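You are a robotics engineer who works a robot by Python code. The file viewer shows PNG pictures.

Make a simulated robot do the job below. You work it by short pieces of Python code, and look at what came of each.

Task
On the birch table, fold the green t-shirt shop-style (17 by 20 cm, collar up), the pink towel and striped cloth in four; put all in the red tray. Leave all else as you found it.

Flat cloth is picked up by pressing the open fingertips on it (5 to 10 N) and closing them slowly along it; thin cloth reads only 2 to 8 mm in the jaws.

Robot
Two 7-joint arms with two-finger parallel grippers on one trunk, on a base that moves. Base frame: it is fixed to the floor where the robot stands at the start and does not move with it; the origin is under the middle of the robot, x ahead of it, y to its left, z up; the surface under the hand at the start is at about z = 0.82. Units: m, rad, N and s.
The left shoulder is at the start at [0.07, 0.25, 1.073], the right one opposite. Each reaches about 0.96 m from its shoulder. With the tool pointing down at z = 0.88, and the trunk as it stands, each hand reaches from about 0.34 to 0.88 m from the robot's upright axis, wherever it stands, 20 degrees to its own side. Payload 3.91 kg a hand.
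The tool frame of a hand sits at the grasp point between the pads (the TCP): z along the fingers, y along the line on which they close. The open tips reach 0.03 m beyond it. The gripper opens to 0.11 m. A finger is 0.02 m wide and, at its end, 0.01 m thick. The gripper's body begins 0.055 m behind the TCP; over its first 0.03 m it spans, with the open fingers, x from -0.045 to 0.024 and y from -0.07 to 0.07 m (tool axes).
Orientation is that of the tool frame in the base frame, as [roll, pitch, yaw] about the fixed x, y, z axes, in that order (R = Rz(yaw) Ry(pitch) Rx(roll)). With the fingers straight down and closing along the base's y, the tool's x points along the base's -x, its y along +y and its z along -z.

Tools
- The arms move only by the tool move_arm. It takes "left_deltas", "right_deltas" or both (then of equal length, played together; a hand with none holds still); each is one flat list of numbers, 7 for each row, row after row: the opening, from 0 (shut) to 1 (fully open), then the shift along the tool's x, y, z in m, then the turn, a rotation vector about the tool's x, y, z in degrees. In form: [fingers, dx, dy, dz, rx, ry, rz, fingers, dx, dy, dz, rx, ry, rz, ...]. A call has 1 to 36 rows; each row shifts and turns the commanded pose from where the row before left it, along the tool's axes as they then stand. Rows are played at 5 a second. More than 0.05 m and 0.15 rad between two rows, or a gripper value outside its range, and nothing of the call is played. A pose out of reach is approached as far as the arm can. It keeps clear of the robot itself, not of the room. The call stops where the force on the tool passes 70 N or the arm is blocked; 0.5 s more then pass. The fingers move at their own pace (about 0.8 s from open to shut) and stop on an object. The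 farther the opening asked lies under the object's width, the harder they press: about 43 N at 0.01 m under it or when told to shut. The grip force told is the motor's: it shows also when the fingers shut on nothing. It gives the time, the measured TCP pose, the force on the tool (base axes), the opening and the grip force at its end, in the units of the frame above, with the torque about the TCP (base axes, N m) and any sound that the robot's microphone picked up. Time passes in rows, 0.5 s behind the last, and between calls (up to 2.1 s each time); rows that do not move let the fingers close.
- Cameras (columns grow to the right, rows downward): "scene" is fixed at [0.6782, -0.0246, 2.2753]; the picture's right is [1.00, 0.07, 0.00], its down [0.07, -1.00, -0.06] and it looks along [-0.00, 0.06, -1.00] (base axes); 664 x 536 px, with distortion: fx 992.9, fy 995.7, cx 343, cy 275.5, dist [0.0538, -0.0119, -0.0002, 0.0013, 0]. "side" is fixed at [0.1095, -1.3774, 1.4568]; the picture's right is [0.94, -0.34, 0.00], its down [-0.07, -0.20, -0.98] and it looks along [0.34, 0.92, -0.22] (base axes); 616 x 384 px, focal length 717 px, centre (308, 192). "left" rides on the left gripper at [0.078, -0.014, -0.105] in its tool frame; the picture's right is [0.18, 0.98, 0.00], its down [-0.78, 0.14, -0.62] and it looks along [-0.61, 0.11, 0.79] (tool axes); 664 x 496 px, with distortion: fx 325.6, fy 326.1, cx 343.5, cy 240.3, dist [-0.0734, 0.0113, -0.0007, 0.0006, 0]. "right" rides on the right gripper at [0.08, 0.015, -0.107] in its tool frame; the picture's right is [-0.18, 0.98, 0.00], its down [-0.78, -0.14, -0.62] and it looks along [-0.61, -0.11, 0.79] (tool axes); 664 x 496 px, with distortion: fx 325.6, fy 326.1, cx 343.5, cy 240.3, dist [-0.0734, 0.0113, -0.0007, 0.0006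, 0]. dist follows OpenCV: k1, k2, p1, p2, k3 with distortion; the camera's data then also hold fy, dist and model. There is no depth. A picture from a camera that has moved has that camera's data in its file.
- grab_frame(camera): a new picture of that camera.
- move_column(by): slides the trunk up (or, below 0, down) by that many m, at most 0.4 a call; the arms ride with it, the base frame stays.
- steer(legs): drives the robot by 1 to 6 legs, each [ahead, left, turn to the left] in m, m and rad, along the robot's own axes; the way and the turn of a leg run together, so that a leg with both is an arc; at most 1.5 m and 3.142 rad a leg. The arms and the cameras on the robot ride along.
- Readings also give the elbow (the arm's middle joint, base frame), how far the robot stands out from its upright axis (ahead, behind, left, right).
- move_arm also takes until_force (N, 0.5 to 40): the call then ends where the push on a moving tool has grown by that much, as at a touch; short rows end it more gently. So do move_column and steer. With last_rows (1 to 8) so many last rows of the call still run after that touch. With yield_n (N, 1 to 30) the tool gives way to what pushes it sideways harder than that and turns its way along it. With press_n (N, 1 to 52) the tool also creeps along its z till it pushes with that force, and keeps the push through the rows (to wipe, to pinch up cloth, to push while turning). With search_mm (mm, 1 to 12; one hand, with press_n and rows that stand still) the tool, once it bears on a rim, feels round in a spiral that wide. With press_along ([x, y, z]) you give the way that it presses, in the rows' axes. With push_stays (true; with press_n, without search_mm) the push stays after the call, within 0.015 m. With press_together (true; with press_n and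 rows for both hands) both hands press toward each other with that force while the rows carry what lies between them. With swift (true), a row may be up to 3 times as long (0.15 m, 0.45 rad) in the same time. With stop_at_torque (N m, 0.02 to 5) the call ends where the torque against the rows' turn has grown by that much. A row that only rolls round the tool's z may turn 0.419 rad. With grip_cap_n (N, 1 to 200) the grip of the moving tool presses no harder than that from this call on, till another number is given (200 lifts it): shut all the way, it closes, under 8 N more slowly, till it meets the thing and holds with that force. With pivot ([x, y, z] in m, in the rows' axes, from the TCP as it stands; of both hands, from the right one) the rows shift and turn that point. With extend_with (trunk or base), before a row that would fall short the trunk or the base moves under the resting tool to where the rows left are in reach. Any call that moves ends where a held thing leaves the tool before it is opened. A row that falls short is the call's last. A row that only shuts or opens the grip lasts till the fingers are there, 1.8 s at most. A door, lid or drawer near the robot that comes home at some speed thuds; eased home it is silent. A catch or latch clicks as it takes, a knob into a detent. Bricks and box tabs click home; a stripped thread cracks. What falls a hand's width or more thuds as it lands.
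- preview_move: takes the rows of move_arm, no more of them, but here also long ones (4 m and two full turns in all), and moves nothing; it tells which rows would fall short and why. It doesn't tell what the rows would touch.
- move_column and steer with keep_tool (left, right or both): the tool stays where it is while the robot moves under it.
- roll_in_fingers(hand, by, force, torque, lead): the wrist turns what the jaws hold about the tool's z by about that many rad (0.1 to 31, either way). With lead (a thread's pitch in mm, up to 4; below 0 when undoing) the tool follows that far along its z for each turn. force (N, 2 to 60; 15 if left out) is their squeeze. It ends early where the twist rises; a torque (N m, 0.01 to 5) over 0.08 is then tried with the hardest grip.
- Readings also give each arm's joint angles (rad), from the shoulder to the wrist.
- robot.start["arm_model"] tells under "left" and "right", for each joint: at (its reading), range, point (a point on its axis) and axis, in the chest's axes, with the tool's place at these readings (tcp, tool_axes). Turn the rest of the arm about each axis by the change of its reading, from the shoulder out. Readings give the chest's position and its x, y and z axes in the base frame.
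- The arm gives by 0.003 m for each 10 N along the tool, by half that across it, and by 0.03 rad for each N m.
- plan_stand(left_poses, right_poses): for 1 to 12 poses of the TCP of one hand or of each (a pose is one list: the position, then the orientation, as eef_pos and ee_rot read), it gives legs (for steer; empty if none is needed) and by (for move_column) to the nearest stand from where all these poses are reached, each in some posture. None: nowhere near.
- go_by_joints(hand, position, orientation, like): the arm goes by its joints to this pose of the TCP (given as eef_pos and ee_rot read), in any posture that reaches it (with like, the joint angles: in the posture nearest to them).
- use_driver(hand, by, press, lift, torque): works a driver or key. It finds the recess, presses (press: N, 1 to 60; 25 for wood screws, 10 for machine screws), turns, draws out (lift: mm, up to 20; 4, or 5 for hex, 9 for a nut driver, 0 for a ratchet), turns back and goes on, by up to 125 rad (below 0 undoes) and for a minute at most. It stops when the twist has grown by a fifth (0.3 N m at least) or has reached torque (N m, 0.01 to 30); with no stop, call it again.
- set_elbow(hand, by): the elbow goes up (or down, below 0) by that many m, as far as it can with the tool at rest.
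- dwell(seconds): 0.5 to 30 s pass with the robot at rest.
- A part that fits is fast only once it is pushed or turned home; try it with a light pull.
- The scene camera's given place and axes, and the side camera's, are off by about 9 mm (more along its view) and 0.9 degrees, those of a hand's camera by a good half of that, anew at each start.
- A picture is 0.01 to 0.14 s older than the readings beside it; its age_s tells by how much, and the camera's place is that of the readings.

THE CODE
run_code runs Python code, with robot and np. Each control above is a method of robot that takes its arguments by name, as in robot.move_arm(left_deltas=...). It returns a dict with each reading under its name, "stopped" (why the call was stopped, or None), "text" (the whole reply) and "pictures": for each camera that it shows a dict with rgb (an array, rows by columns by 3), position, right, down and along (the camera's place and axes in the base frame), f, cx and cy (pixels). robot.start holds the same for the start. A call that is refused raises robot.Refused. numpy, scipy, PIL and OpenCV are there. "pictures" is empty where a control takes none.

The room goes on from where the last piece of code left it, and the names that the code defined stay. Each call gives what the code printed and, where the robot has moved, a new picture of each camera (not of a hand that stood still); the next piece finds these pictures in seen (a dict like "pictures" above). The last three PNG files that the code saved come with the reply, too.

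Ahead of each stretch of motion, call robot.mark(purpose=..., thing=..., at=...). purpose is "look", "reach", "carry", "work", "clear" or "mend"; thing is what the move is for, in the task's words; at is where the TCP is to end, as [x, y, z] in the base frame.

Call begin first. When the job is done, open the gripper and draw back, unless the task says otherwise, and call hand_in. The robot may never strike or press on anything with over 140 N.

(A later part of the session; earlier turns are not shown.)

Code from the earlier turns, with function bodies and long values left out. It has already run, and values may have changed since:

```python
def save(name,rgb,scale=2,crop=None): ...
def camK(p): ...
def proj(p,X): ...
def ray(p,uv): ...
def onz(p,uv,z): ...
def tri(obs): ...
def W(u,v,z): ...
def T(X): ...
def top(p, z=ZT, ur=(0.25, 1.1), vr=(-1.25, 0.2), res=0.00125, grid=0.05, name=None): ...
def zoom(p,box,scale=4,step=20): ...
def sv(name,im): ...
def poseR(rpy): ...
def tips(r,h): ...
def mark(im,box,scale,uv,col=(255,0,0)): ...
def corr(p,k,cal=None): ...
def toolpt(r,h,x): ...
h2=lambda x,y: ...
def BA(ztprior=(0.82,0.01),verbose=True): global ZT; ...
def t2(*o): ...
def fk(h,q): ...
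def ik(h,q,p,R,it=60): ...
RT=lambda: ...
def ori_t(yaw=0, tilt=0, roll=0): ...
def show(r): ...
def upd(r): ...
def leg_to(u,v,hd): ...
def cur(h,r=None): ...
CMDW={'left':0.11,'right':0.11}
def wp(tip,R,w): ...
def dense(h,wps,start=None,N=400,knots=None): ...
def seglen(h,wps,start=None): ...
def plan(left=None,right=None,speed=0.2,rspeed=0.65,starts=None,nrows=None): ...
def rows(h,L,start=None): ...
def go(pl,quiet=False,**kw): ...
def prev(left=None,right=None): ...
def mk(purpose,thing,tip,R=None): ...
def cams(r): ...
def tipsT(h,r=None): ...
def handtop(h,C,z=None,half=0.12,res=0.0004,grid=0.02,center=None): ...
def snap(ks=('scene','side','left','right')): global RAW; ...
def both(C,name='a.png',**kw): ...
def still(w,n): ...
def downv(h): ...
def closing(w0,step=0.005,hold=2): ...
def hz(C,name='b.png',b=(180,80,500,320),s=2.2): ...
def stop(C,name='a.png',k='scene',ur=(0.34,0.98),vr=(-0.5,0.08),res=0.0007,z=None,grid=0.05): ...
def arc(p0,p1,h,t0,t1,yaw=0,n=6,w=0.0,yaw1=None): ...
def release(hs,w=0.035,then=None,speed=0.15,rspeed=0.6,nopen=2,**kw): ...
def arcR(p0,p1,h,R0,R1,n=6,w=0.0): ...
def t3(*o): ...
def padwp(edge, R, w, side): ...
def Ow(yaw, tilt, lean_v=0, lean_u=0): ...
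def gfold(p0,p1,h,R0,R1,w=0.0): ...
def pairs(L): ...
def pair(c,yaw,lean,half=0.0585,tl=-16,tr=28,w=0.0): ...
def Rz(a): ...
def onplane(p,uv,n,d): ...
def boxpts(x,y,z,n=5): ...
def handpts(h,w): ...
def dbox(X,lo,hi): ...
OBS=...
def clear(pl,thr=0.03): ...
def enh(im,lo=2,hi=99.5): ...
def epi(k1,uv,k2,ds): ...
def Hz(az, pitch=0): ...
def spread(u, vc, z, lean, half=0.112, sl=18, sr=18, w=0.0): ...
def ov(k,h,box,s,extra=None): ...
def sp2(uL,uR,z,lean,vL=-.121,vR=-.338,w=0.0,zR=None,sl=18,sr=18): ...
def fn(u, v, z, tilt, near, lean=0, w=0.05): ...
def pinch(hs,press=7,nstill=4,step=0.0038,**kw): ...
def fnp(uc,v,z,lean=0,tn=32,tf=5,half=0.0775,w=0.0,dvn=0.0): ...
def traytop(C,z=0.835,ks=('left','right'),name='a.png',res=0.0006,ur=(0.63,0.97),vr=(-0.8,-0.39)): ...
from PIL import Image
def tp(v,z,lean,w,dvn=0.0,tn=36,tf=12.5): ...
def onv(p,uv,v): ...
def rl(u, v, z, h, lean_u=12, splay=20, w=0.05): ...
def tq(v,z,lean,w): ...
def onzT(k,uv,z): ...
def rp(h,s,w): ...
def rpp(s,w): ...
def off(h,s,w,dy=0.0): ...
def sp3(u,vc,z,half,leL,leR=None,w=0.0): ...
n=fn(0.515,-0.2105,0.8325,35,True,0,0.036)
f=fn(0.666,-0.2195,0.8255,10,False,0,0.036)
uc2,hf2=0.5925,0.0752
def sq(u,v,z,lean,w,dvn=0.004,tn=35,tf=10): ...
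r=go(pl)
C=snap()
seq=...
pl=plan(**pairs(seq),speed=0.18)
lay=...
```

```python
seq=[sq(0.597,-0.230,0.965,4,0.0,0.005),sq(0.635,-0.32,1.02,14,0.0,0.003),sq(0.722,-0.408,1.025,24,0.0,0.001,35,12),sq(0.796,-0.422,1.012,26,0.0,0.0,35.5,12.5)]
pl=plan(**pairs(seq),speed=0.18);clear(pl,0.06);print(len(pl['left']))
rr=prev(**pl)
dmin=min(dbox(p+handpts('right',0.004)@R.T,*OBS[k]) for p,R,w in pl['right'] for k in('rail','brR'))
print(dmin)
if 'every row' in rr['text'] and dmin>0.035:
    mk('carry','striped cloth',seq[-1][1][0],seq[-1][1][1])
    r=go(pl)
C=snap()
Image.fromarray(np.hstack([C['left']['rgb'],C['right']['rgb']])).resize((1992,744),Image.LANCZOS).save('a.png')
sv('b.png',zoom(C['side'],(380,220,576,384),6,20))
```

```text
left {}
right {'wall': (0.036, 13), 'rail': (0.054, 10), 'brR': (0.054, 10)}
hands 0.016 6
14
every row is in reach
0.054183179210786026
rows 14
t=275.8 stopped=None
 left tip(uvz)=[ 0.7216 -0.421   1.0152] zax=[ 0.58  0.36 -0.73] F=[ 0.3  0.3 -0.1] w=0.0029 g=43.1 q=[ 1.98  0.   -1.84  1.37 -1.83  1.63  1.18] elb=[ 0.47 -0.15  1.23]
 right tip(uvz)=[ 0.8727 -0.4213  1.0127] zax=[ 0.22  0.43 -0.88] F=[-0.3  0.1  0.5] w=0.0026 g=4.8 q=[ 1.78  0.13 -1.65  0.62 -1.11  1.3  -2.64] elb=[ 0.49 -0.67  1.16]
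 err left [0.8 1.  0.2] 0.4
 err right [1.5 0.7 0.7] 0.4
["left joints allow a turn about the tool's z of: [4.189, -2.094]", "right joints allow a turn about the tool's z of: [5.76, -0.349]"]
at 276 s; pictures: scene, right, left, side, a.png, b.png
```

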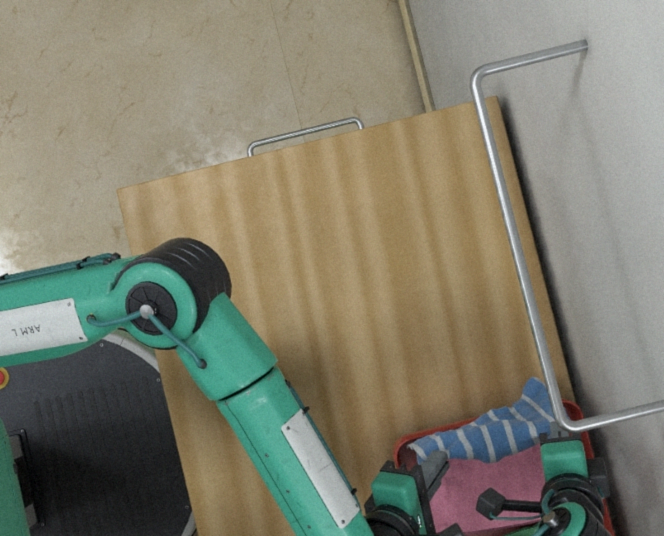

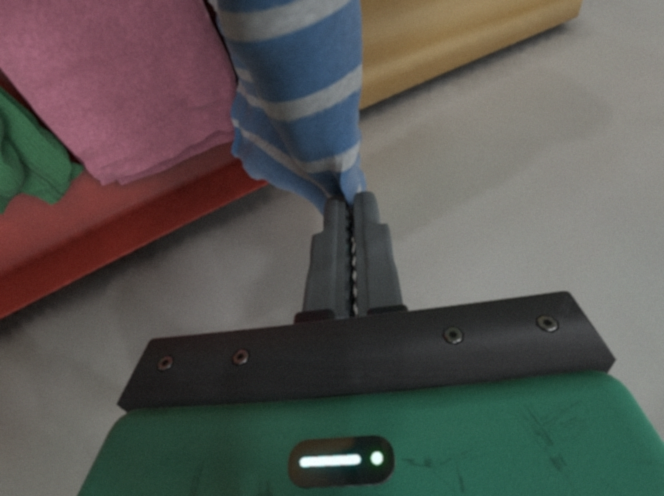

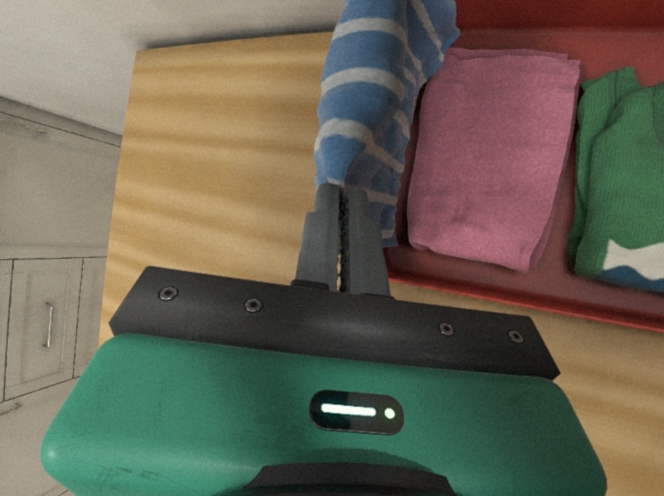

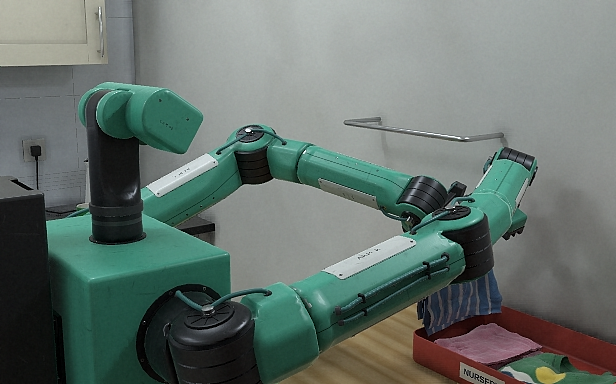

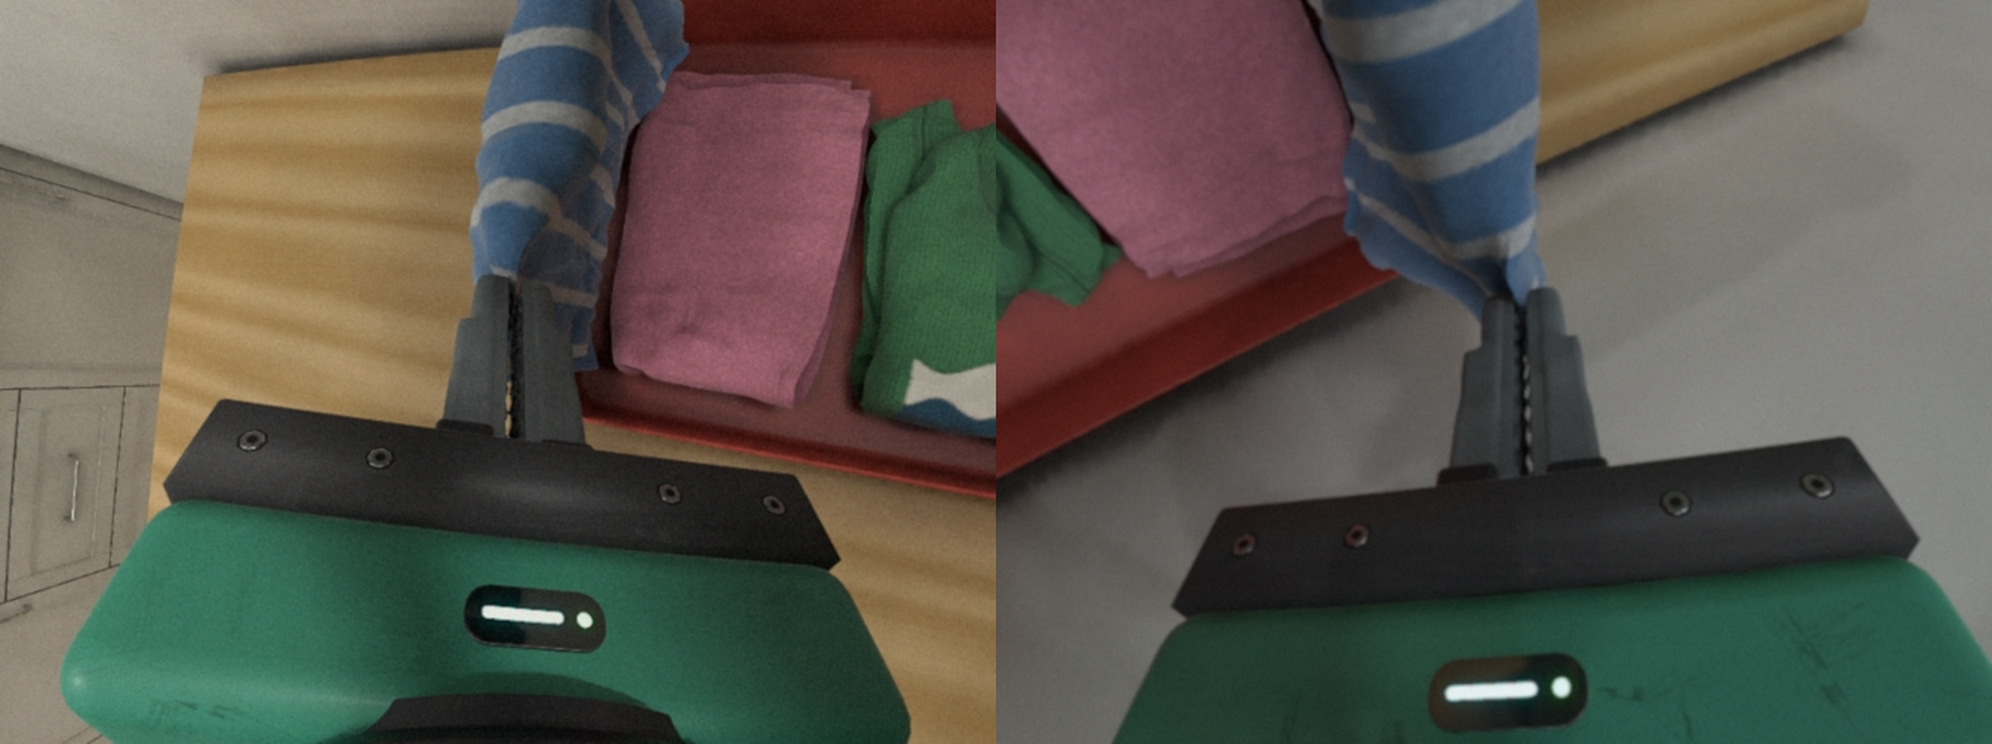

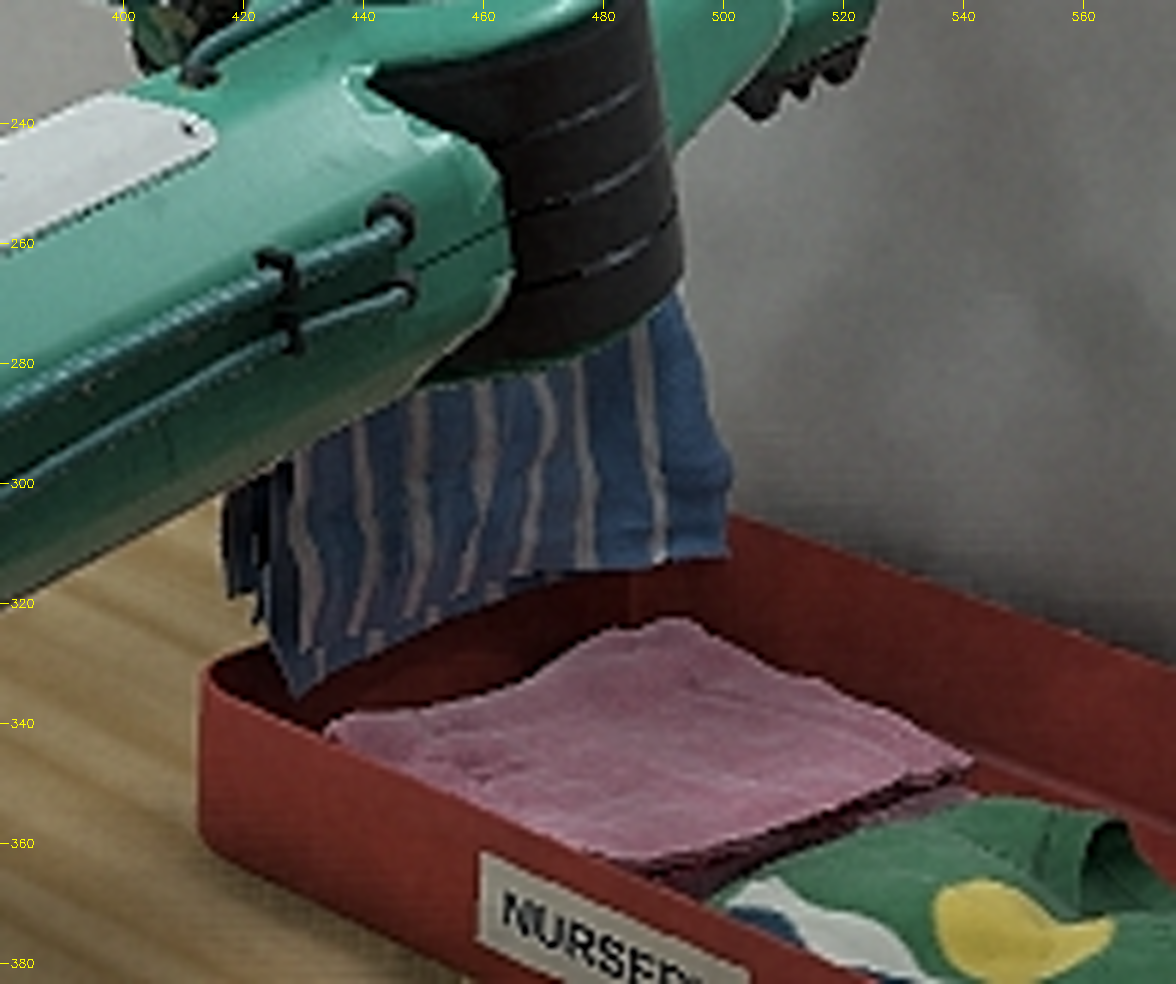

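```python
print(np.round(cur('left')[0],3),np.round(cur('right')[0],3),CMDW)
def sr(v,z,lean,w=0.0): return sq(0.796,v,z,lean,w,0.0,35.5,12.5)
lay=[sr(-0.429,0.986,25),sr(-0.452,0.968,24),sr(-0.488,0.940,22),sr(-0.524,0.904,21),sr(-0.551,0.868,20)]
pl=plan(**pairs(lay),speed=0.11);clear(pl,0.04);print(len(pl['left']))
rr=prev(**pl)
if 'every row' in rr['text']:
    mk('carry','striped cloth',lay[-1][1][0],lay[-1][1][1])
    r=go(pl)
C=snap()
Image.fromarray(np.hstack([C['left']['rgb'],C['right']['rgb']])).resize((1992,744),Image.LANCZOS).save('a.png')
sv('b.png',zoom(C['side'],(400,240,596,384),6,20))
stop(C,name='c.png',ur=(0.63,0.97),vr=(-0.65,-0.37),res=0.0004,z=0.858)
```

```text
[ 0.722 -0.421  1.015] [ 0.873 -0.421  1.013] {'left': np.float64(0.0), 'right': np.float64(0.0)}
left {'trayN': (0.022, 10)}
right {'wall': (0.035, 0)}
hands 0.018 0
11
every row is in reach
rows 11
t=279.2 stopped=None
 left tip(uvz)=[ 0.7207 -0.5516  0.8703] zax=[ 0.59  0.27 -0.76] F=[ 0.2  0.3 -0.1] w=0.0032 g=43.3 q=[ 1.73 -0.29 -1.91  1.07 -1.94  1.48  1.31] elb=[ 0.47 -0.27  1.13]
 right tip(uvz)=[ 0.8698 -0.5525  0.8676] zax=[ 0.21  0.34 -0.92] F=[-0.6  0.3  0.7] w=0.0026 g=4.5 q=[ 1.64  0.37 -1.75  0.82 -1.18  1.16 -2.73] elb=[ 0.47 -0.76  1.1 ]
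 err left [-0.1 -0.6 -0.7] 0.5
 err right [-1.4 -1.5 -0.4] 0.3
["left joints allow a turn about the tool's z of: [4.189, -1.745]", "right joints allow a turn about the tool's z of: [5.934, -0.175]"]
at 279 s; pictures: scene, right, left, side, a.png, b.png, c.png
```

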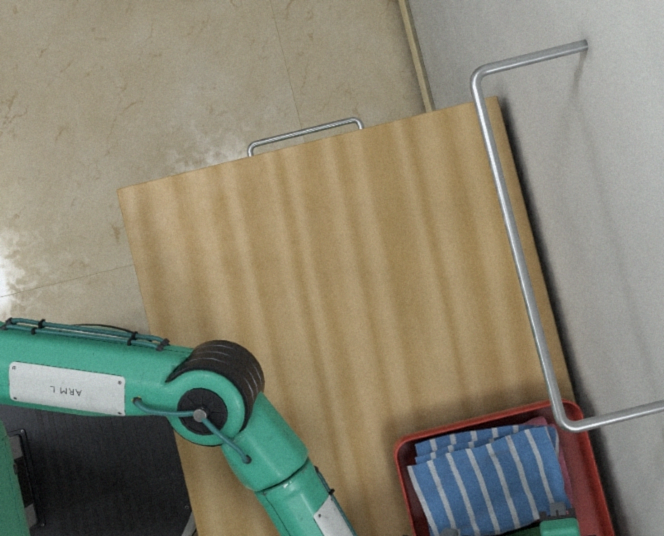

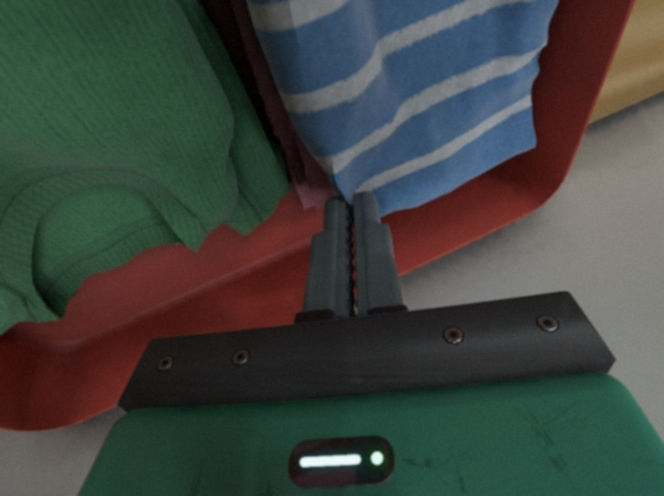

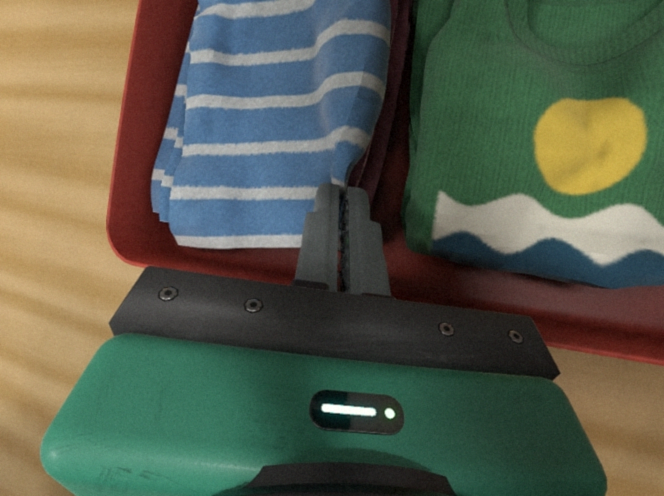

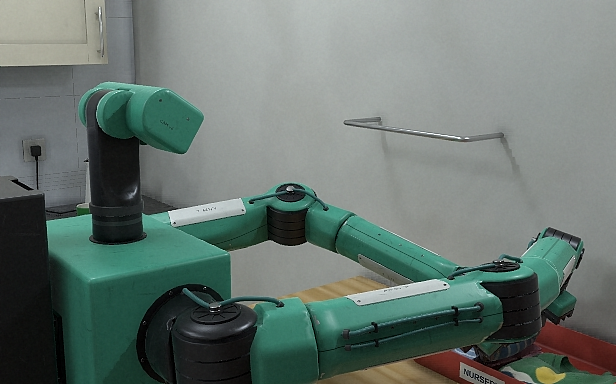

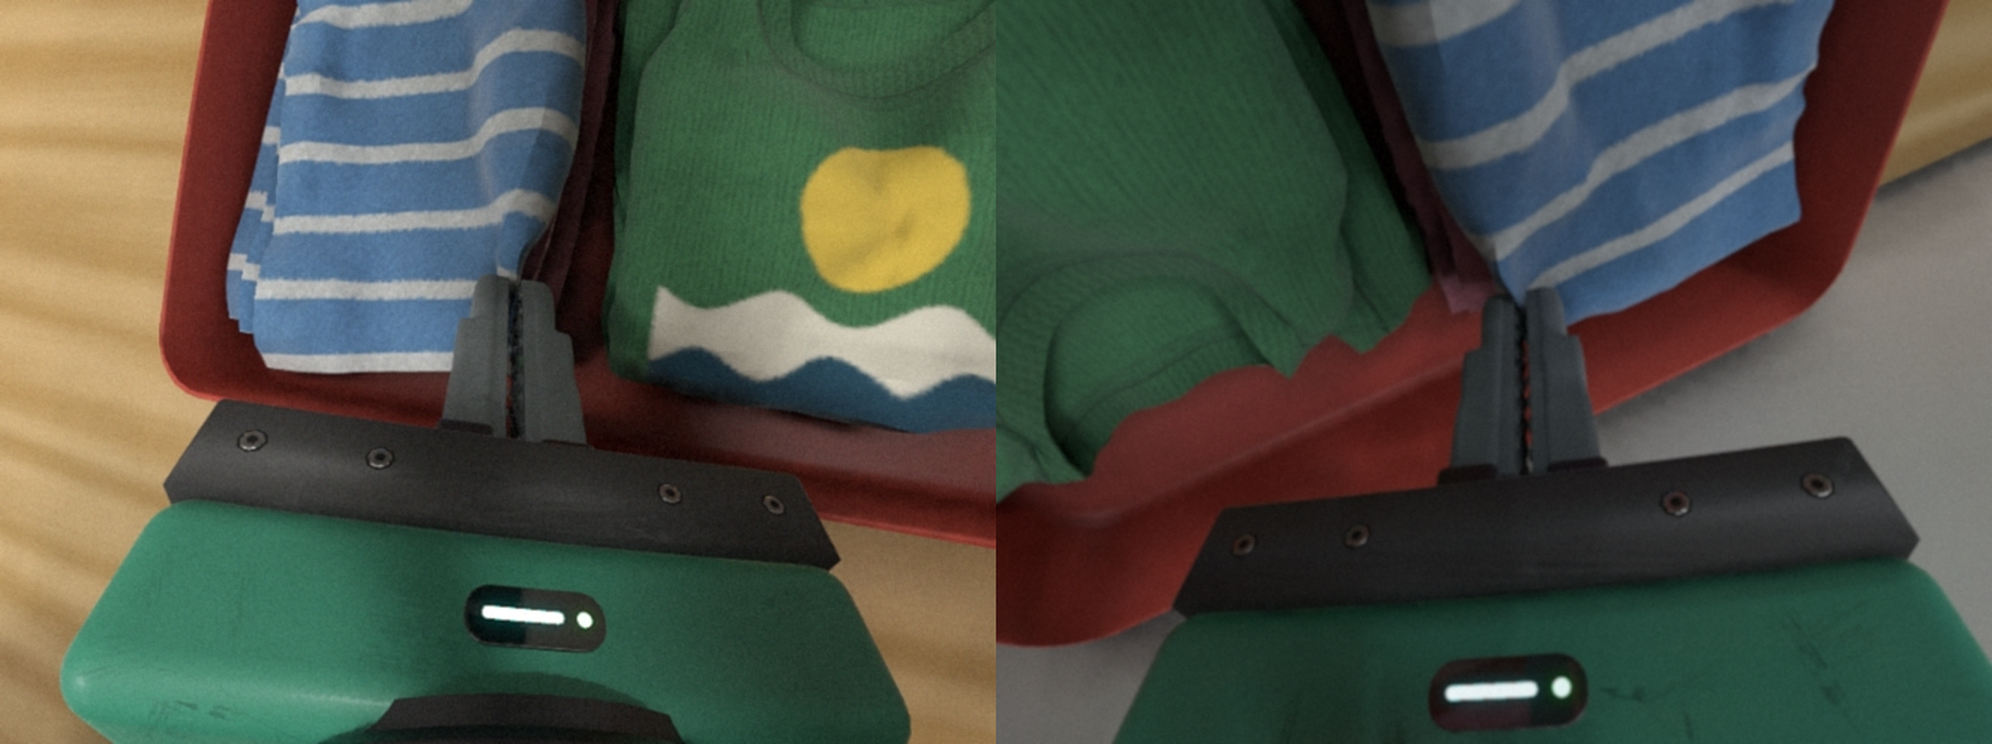

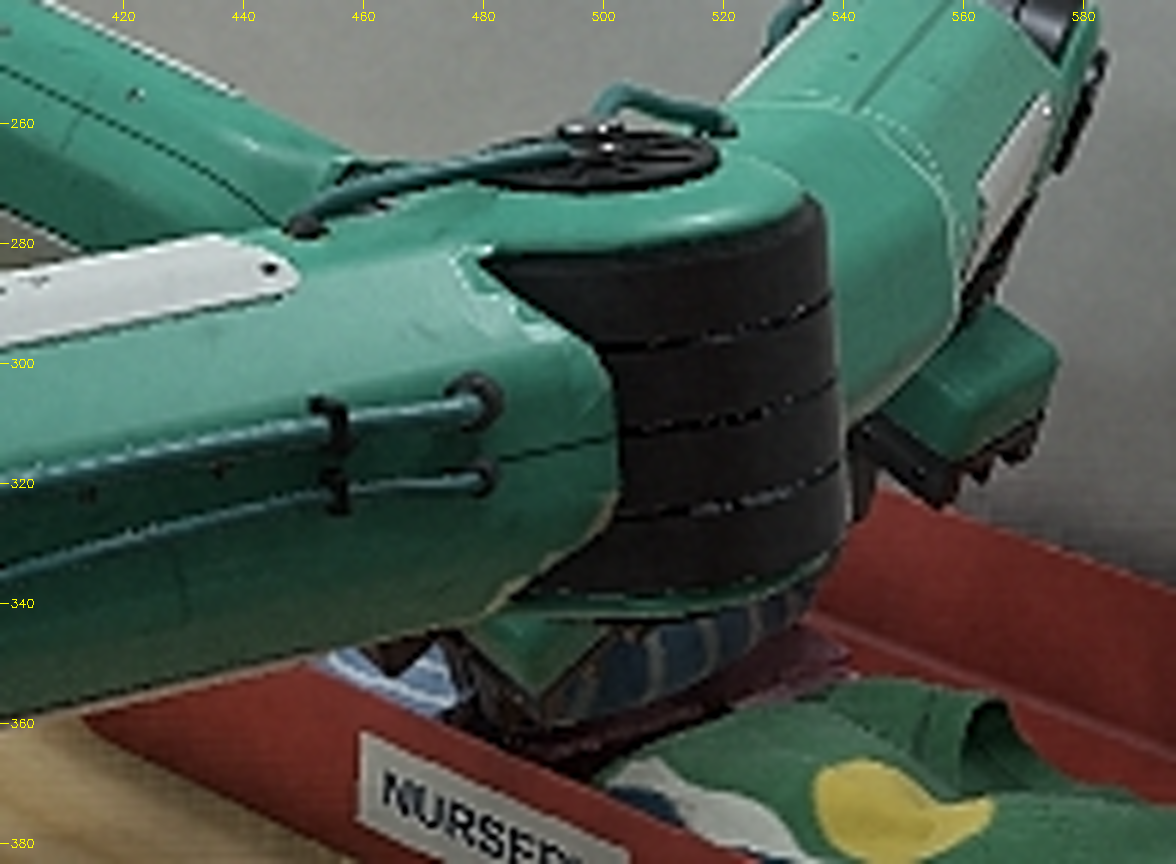

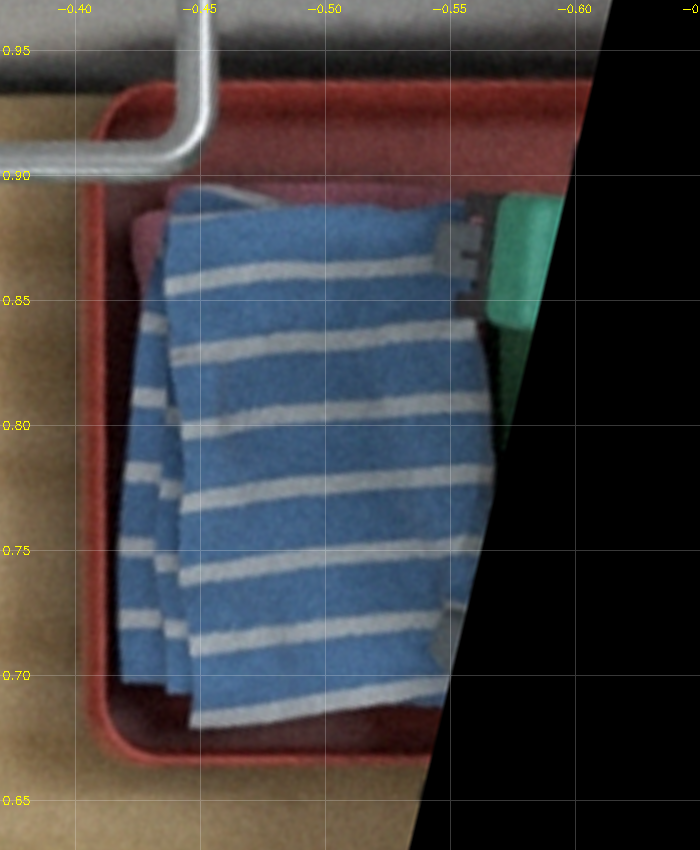

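```python
n,f=sr(-0.551,0.868,16)
n=(n[0]+np.array([0.001,0.001,0.030]),n[1],0.0);f=(f[0]+np.array([0,0.001,0.012]),f[1],0.0)
pl=plan(left=[n],right=[f],speed=0.07);clear(pl,0.03)
mk('work','striped cloth',n[0],n[1])
r=go(pl)
C=snap()
Image.fromarray(np.hstack([C['left']['rgb'],C['right']['rgb']])).resize((1992,744),Image.LANCZOS).save('a.png')
stop(C,name='c.png',ur=(0.63,0.97),vr=(-0.65,-0.37),res=0.0004,z=0.858)
```

```text
left {'trayN': (0.025, 0)}
right {}
hands 0.02 0
rows 4
t=280.6 stopped=None
 left tip(uvz)=[ 0.7219 -0.5495  0.9009] zax=[ 0.58  0.23 -0.79] F=[ 0.4  0.2 -0.3] w=0.0032 g=42.9 q=[ 1.77 -0.25 -1.85  1.11 -1.92  1.48  1.31] elb=[ 0.47 -0.25  1.14]
 right tip(uvz)=[ 0.8715 -0.5494  0.8801] zax=[ 0.22  0.27 -0.94] F=[-0.   0.2  0.2] w=0.0026 g=4.9 q=[ 1.68  0.34 -1.78  0.82 -1.23  1.19 -2.7 ] elb=[ 0.48 -0.75  1.11]
 err left [ 0.1  0.5 -0.1] 0.4
 err right [0.3 0.6 0.1] 0.3
["left joints allow a turn about the tool's z of: [0.175, -1.745]", "right joints allow a turn about the tool's z of: [5.934, -0.175]"]
at 281 s; pictures: scene, right, left, side, a.png, c.png
```

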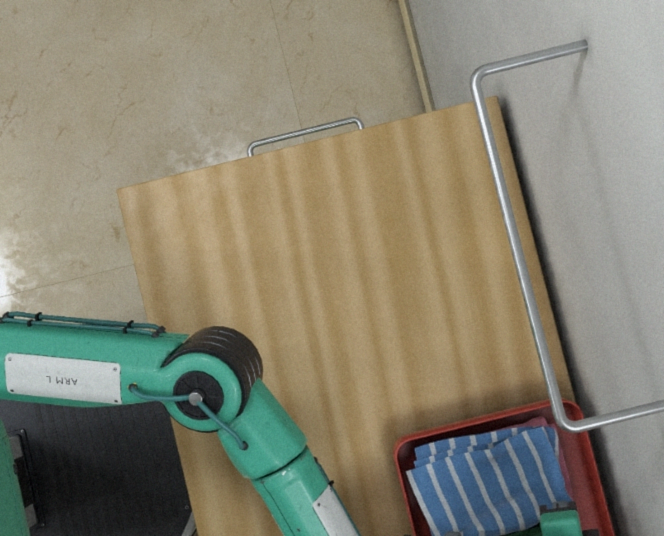

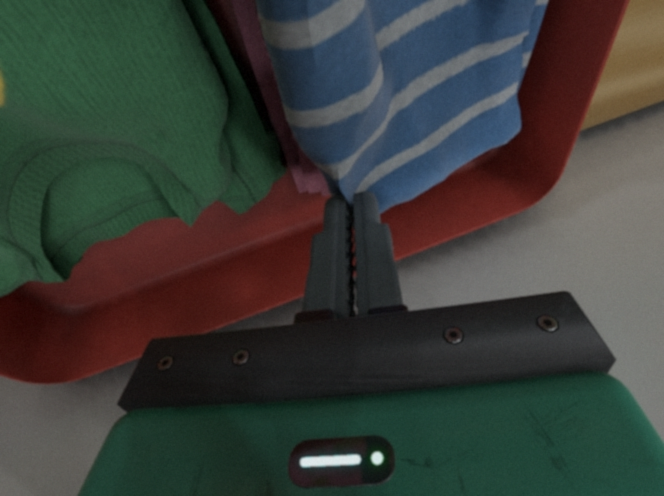

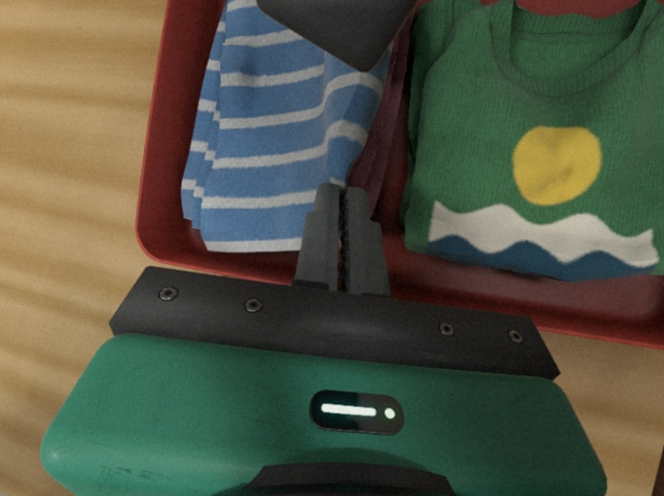

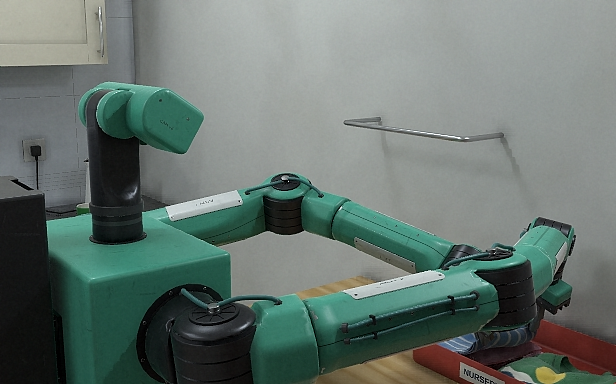

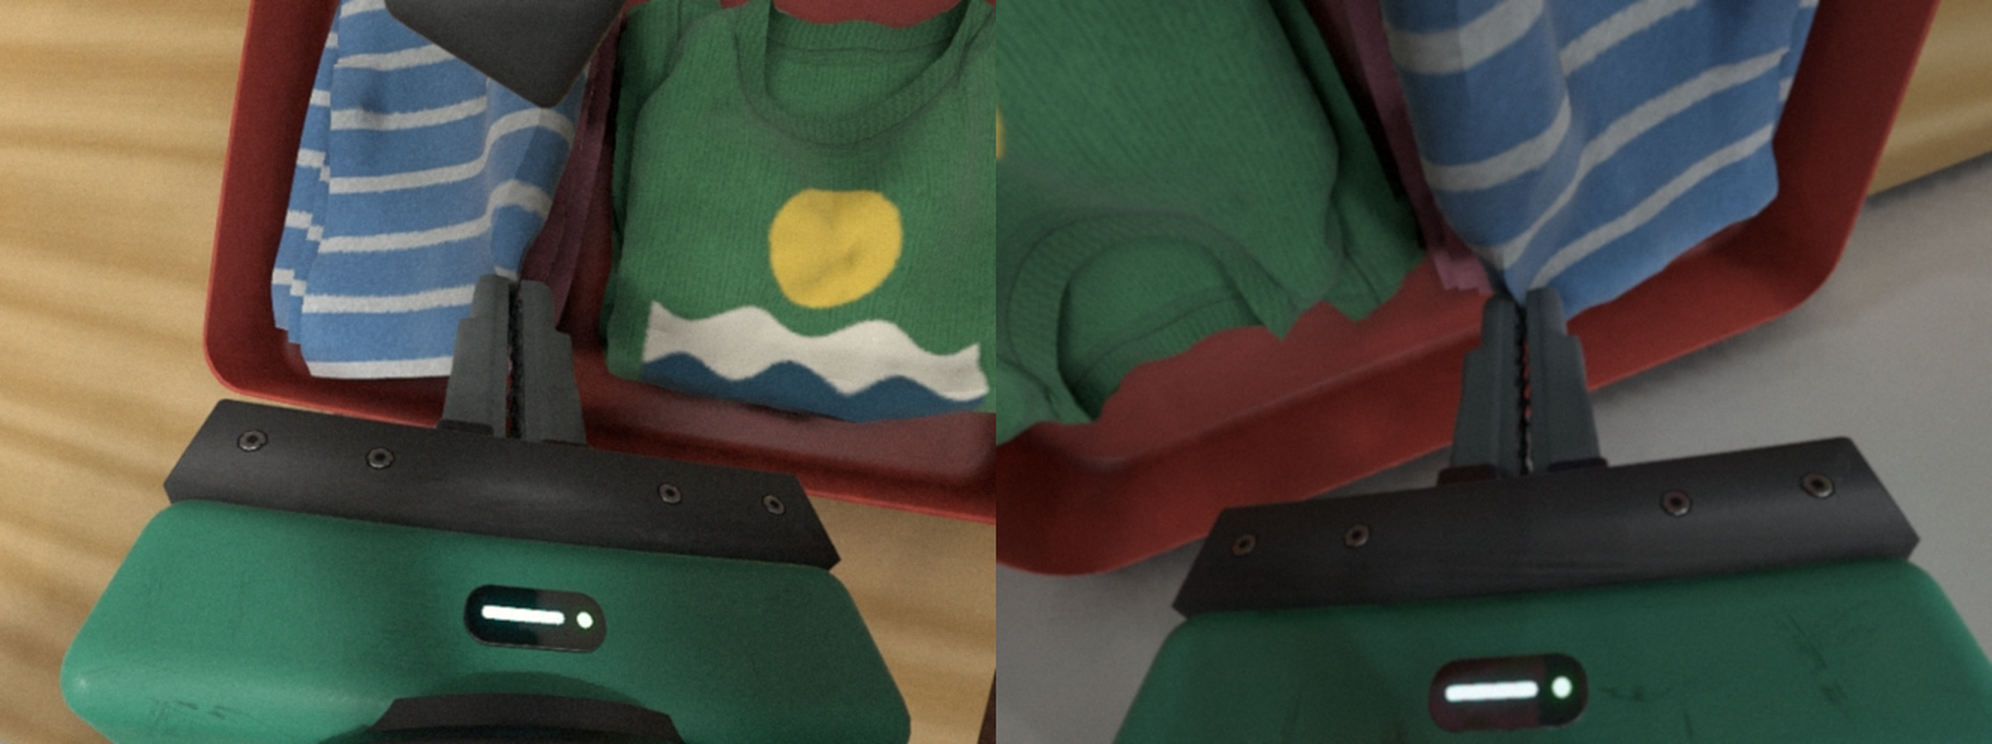

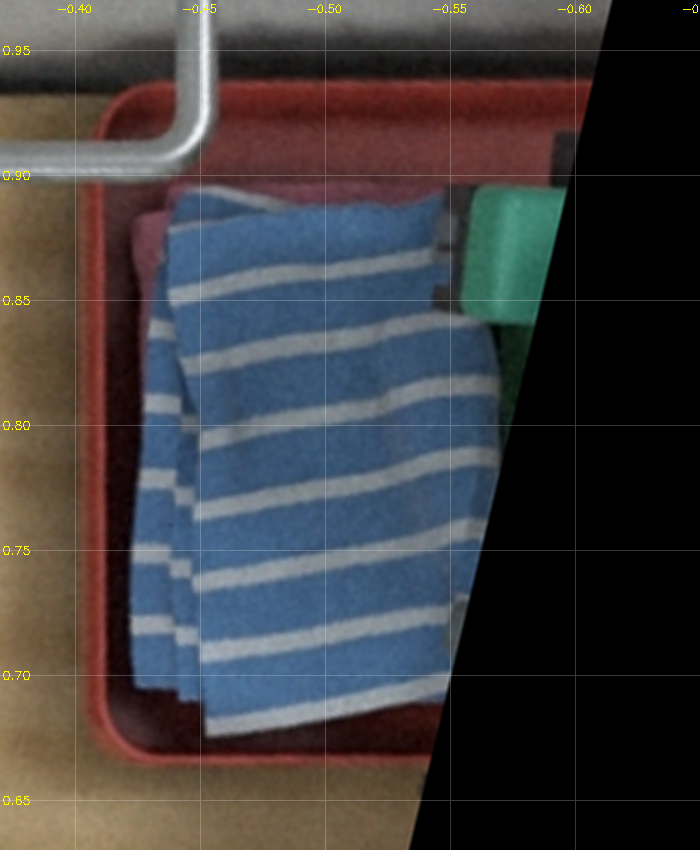

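```python
n,f=sr(-0.548,0.868,22)
n1=(np.array([0.723,-0.548,0.877]),n[1],0.0);f1=(np.array([0.872,-0.550,0.870]),f[1],0.0)
n2=(np.array([0.725,-0.532,0.868]),n[1],0.0);f2=(np.array([0.874,-0.544,0.866]),f[1],0.0)
pl=plan(left=[n1,n2],right=[f1,f2],speed=0.05);clear(pl,0.03)
mk('work','striped cloth',n2[0],n2[1])
r=go(pl)
C=snap()
Image.fromarray(np.hstack([C['left']['rgb'],C['right']['rgb']])).resize((1992,744),Image.LANCZOS).save('a.png')
stop(C,name='c.png',ur=(0.63,0.97),vr=(-0.65,-0.37),res=0.0004,z=0.858)
```

```text
left {'trayN': (0.019, 5)}
right {}
hands 0.014 5
rows 6
t=282.4 stopped=None
 left tip(uvz)=[ 0.7253 -0.5329  0.8681] zax=[ 0.58  0.31 -0.75] F=[-0.  -0.1  0.2] w=0.0029 g=42.9 q=[ 1.74 -0.27 -1.92  1.09 -1.94  1.5   1.29] elb=[ 0.47 -0.26  1.13]
 right tip(uvz)=[ 0.8738 -0.5439  0.866 ] zax=[ 0.21  0.37 -0.91] F=[-0.   0.2  0.6] w=0.0026 g=4.6 q=[ 1.62  0.35 -1.72  0.79 -1.17  1.16 -2.74] elb=[ 0.48 -0.76  1.09]
 err left [ 0.3 -0.9  0.1] 0.3
 err right [-0.2  0.1  0. ] 0.2
["left joints allow a turn about the tool's z of: [4.189, -1.745]", "right joints allow a turn about the tool's z of: [5.934, -0.175]"]
at 282 s; pictures: scene, right, left, side, a.png, c.png
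```

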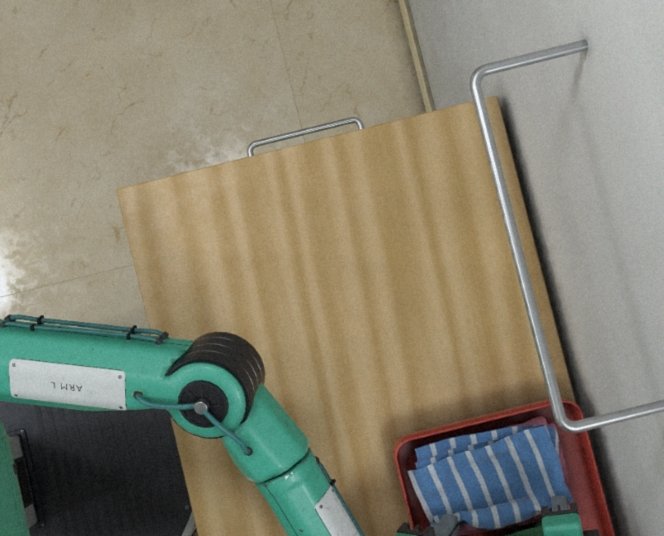

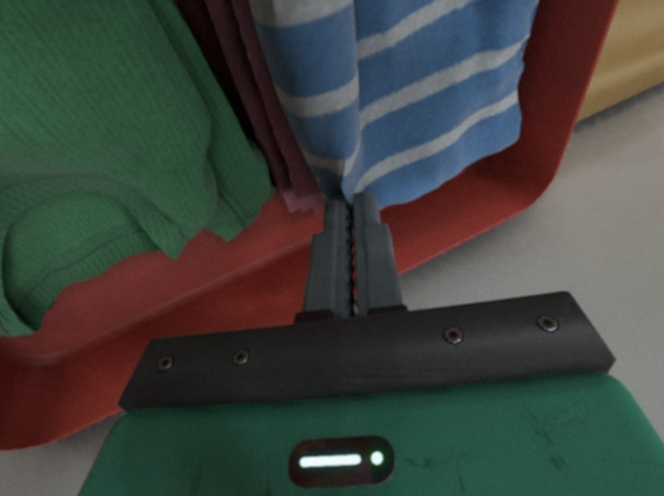

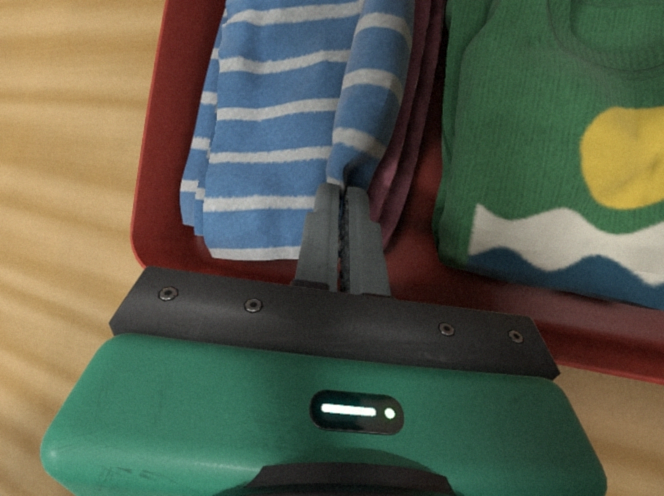

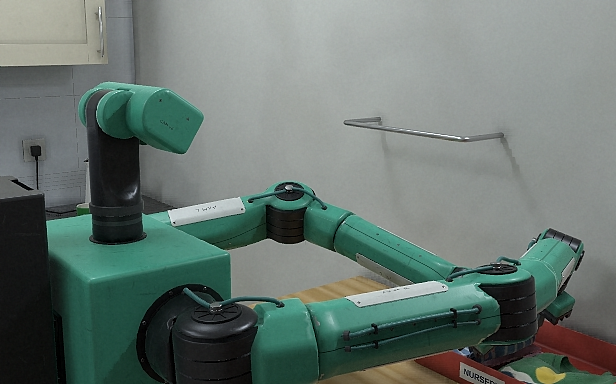

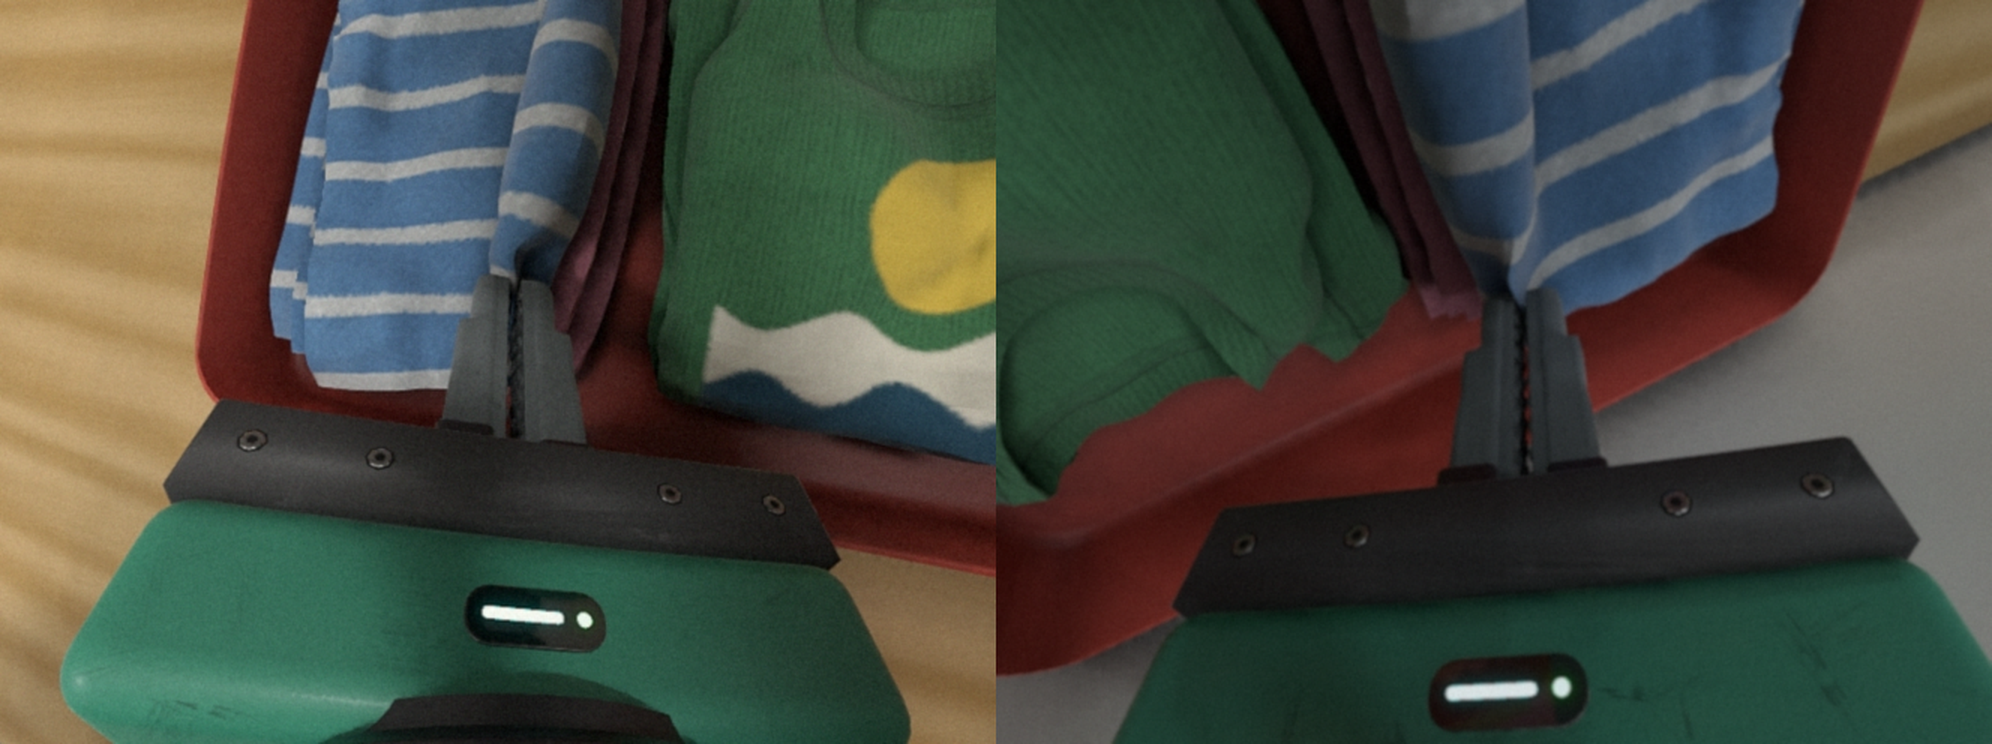

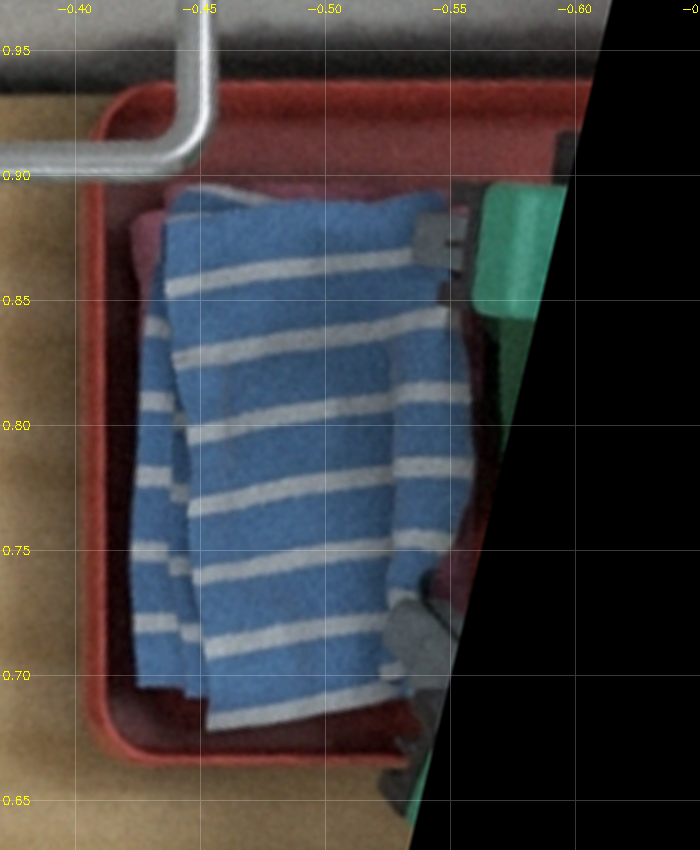

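```python
def s4(vn,zn,vf,zf,lean,w=0.0,un=0.724,uf=0.873): return fn(un,vn,zn,35.5,True,lean,w),fn(uf,vf,zf,12.5,False,lean,w)
up=[s4(-0.515,0.902,-0.526,0.900,21),s4(-0.475,0.940,-0.490,0.936,21),s4(-0.436,0.970,-0.452,0.963,21)]
pl=plan(**pairs(up),speed=0.11);clear(pl,0.06)
rr=prev(**pl)
if 'every row' in rr['text']:
    mk('mend','striped cloth',up[-1][0][0],up[-1][0][1])
    r=go(pl)
C=snap()
Image.fromarray(np.hstack([C['left']['rgb'],C['right']['rgb']])).resize((1992,744),Image.LANCZOS).save('a.png')
sv('b.png',zoom(C['side'],(390,250,560,384),7,20))
sv('c.png',zoom(C['scene'],(380,370,600,536),5,20))
```

```text
left {'trayN': (0.026, 0)}
right {'trayF': (0.047, 0), 'wall': (0.034, 0)}
hands 0.014 0
every row is in reach
rows 9
t=284.6 stopped=None
 left tip(uvz)=[ 0.7238 -0.4346  0.9701] zax=[ 0.58  0.29 -0.76] F=[ 0.6 -0.1 -0.3] w=0.0029 g=42.9 q=[ 1.92  0.01 -1.85  1.4  -1.86  1.55  1.26] elb=[ 0.48 -0.15  1.2 ]
 right tip(uvz)=[ 0.874  -0.4517  0.9631] zax=[ 0.21  0.35 -0.91] F=[-0.4  0.2  0.8] w=0.0026 g=4.6 q=[ 1.76  0.17 -1.74  0.68 -1.13  1.26 -2.64] elb=[ 0.49 -0.69  1.14]
 err left [-0.2  1.4  0.1] 0.3
 err right [1.  0.3 0.1] 0.2
["left joints allow a turn about the tool's z of: [4.189, -2.094]", "right joints allow a turn about the tool's z of: [5.76, -0.349]"]
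at 285 s; pictures: scene, right, left, side, a.png, b.png, c.png
```

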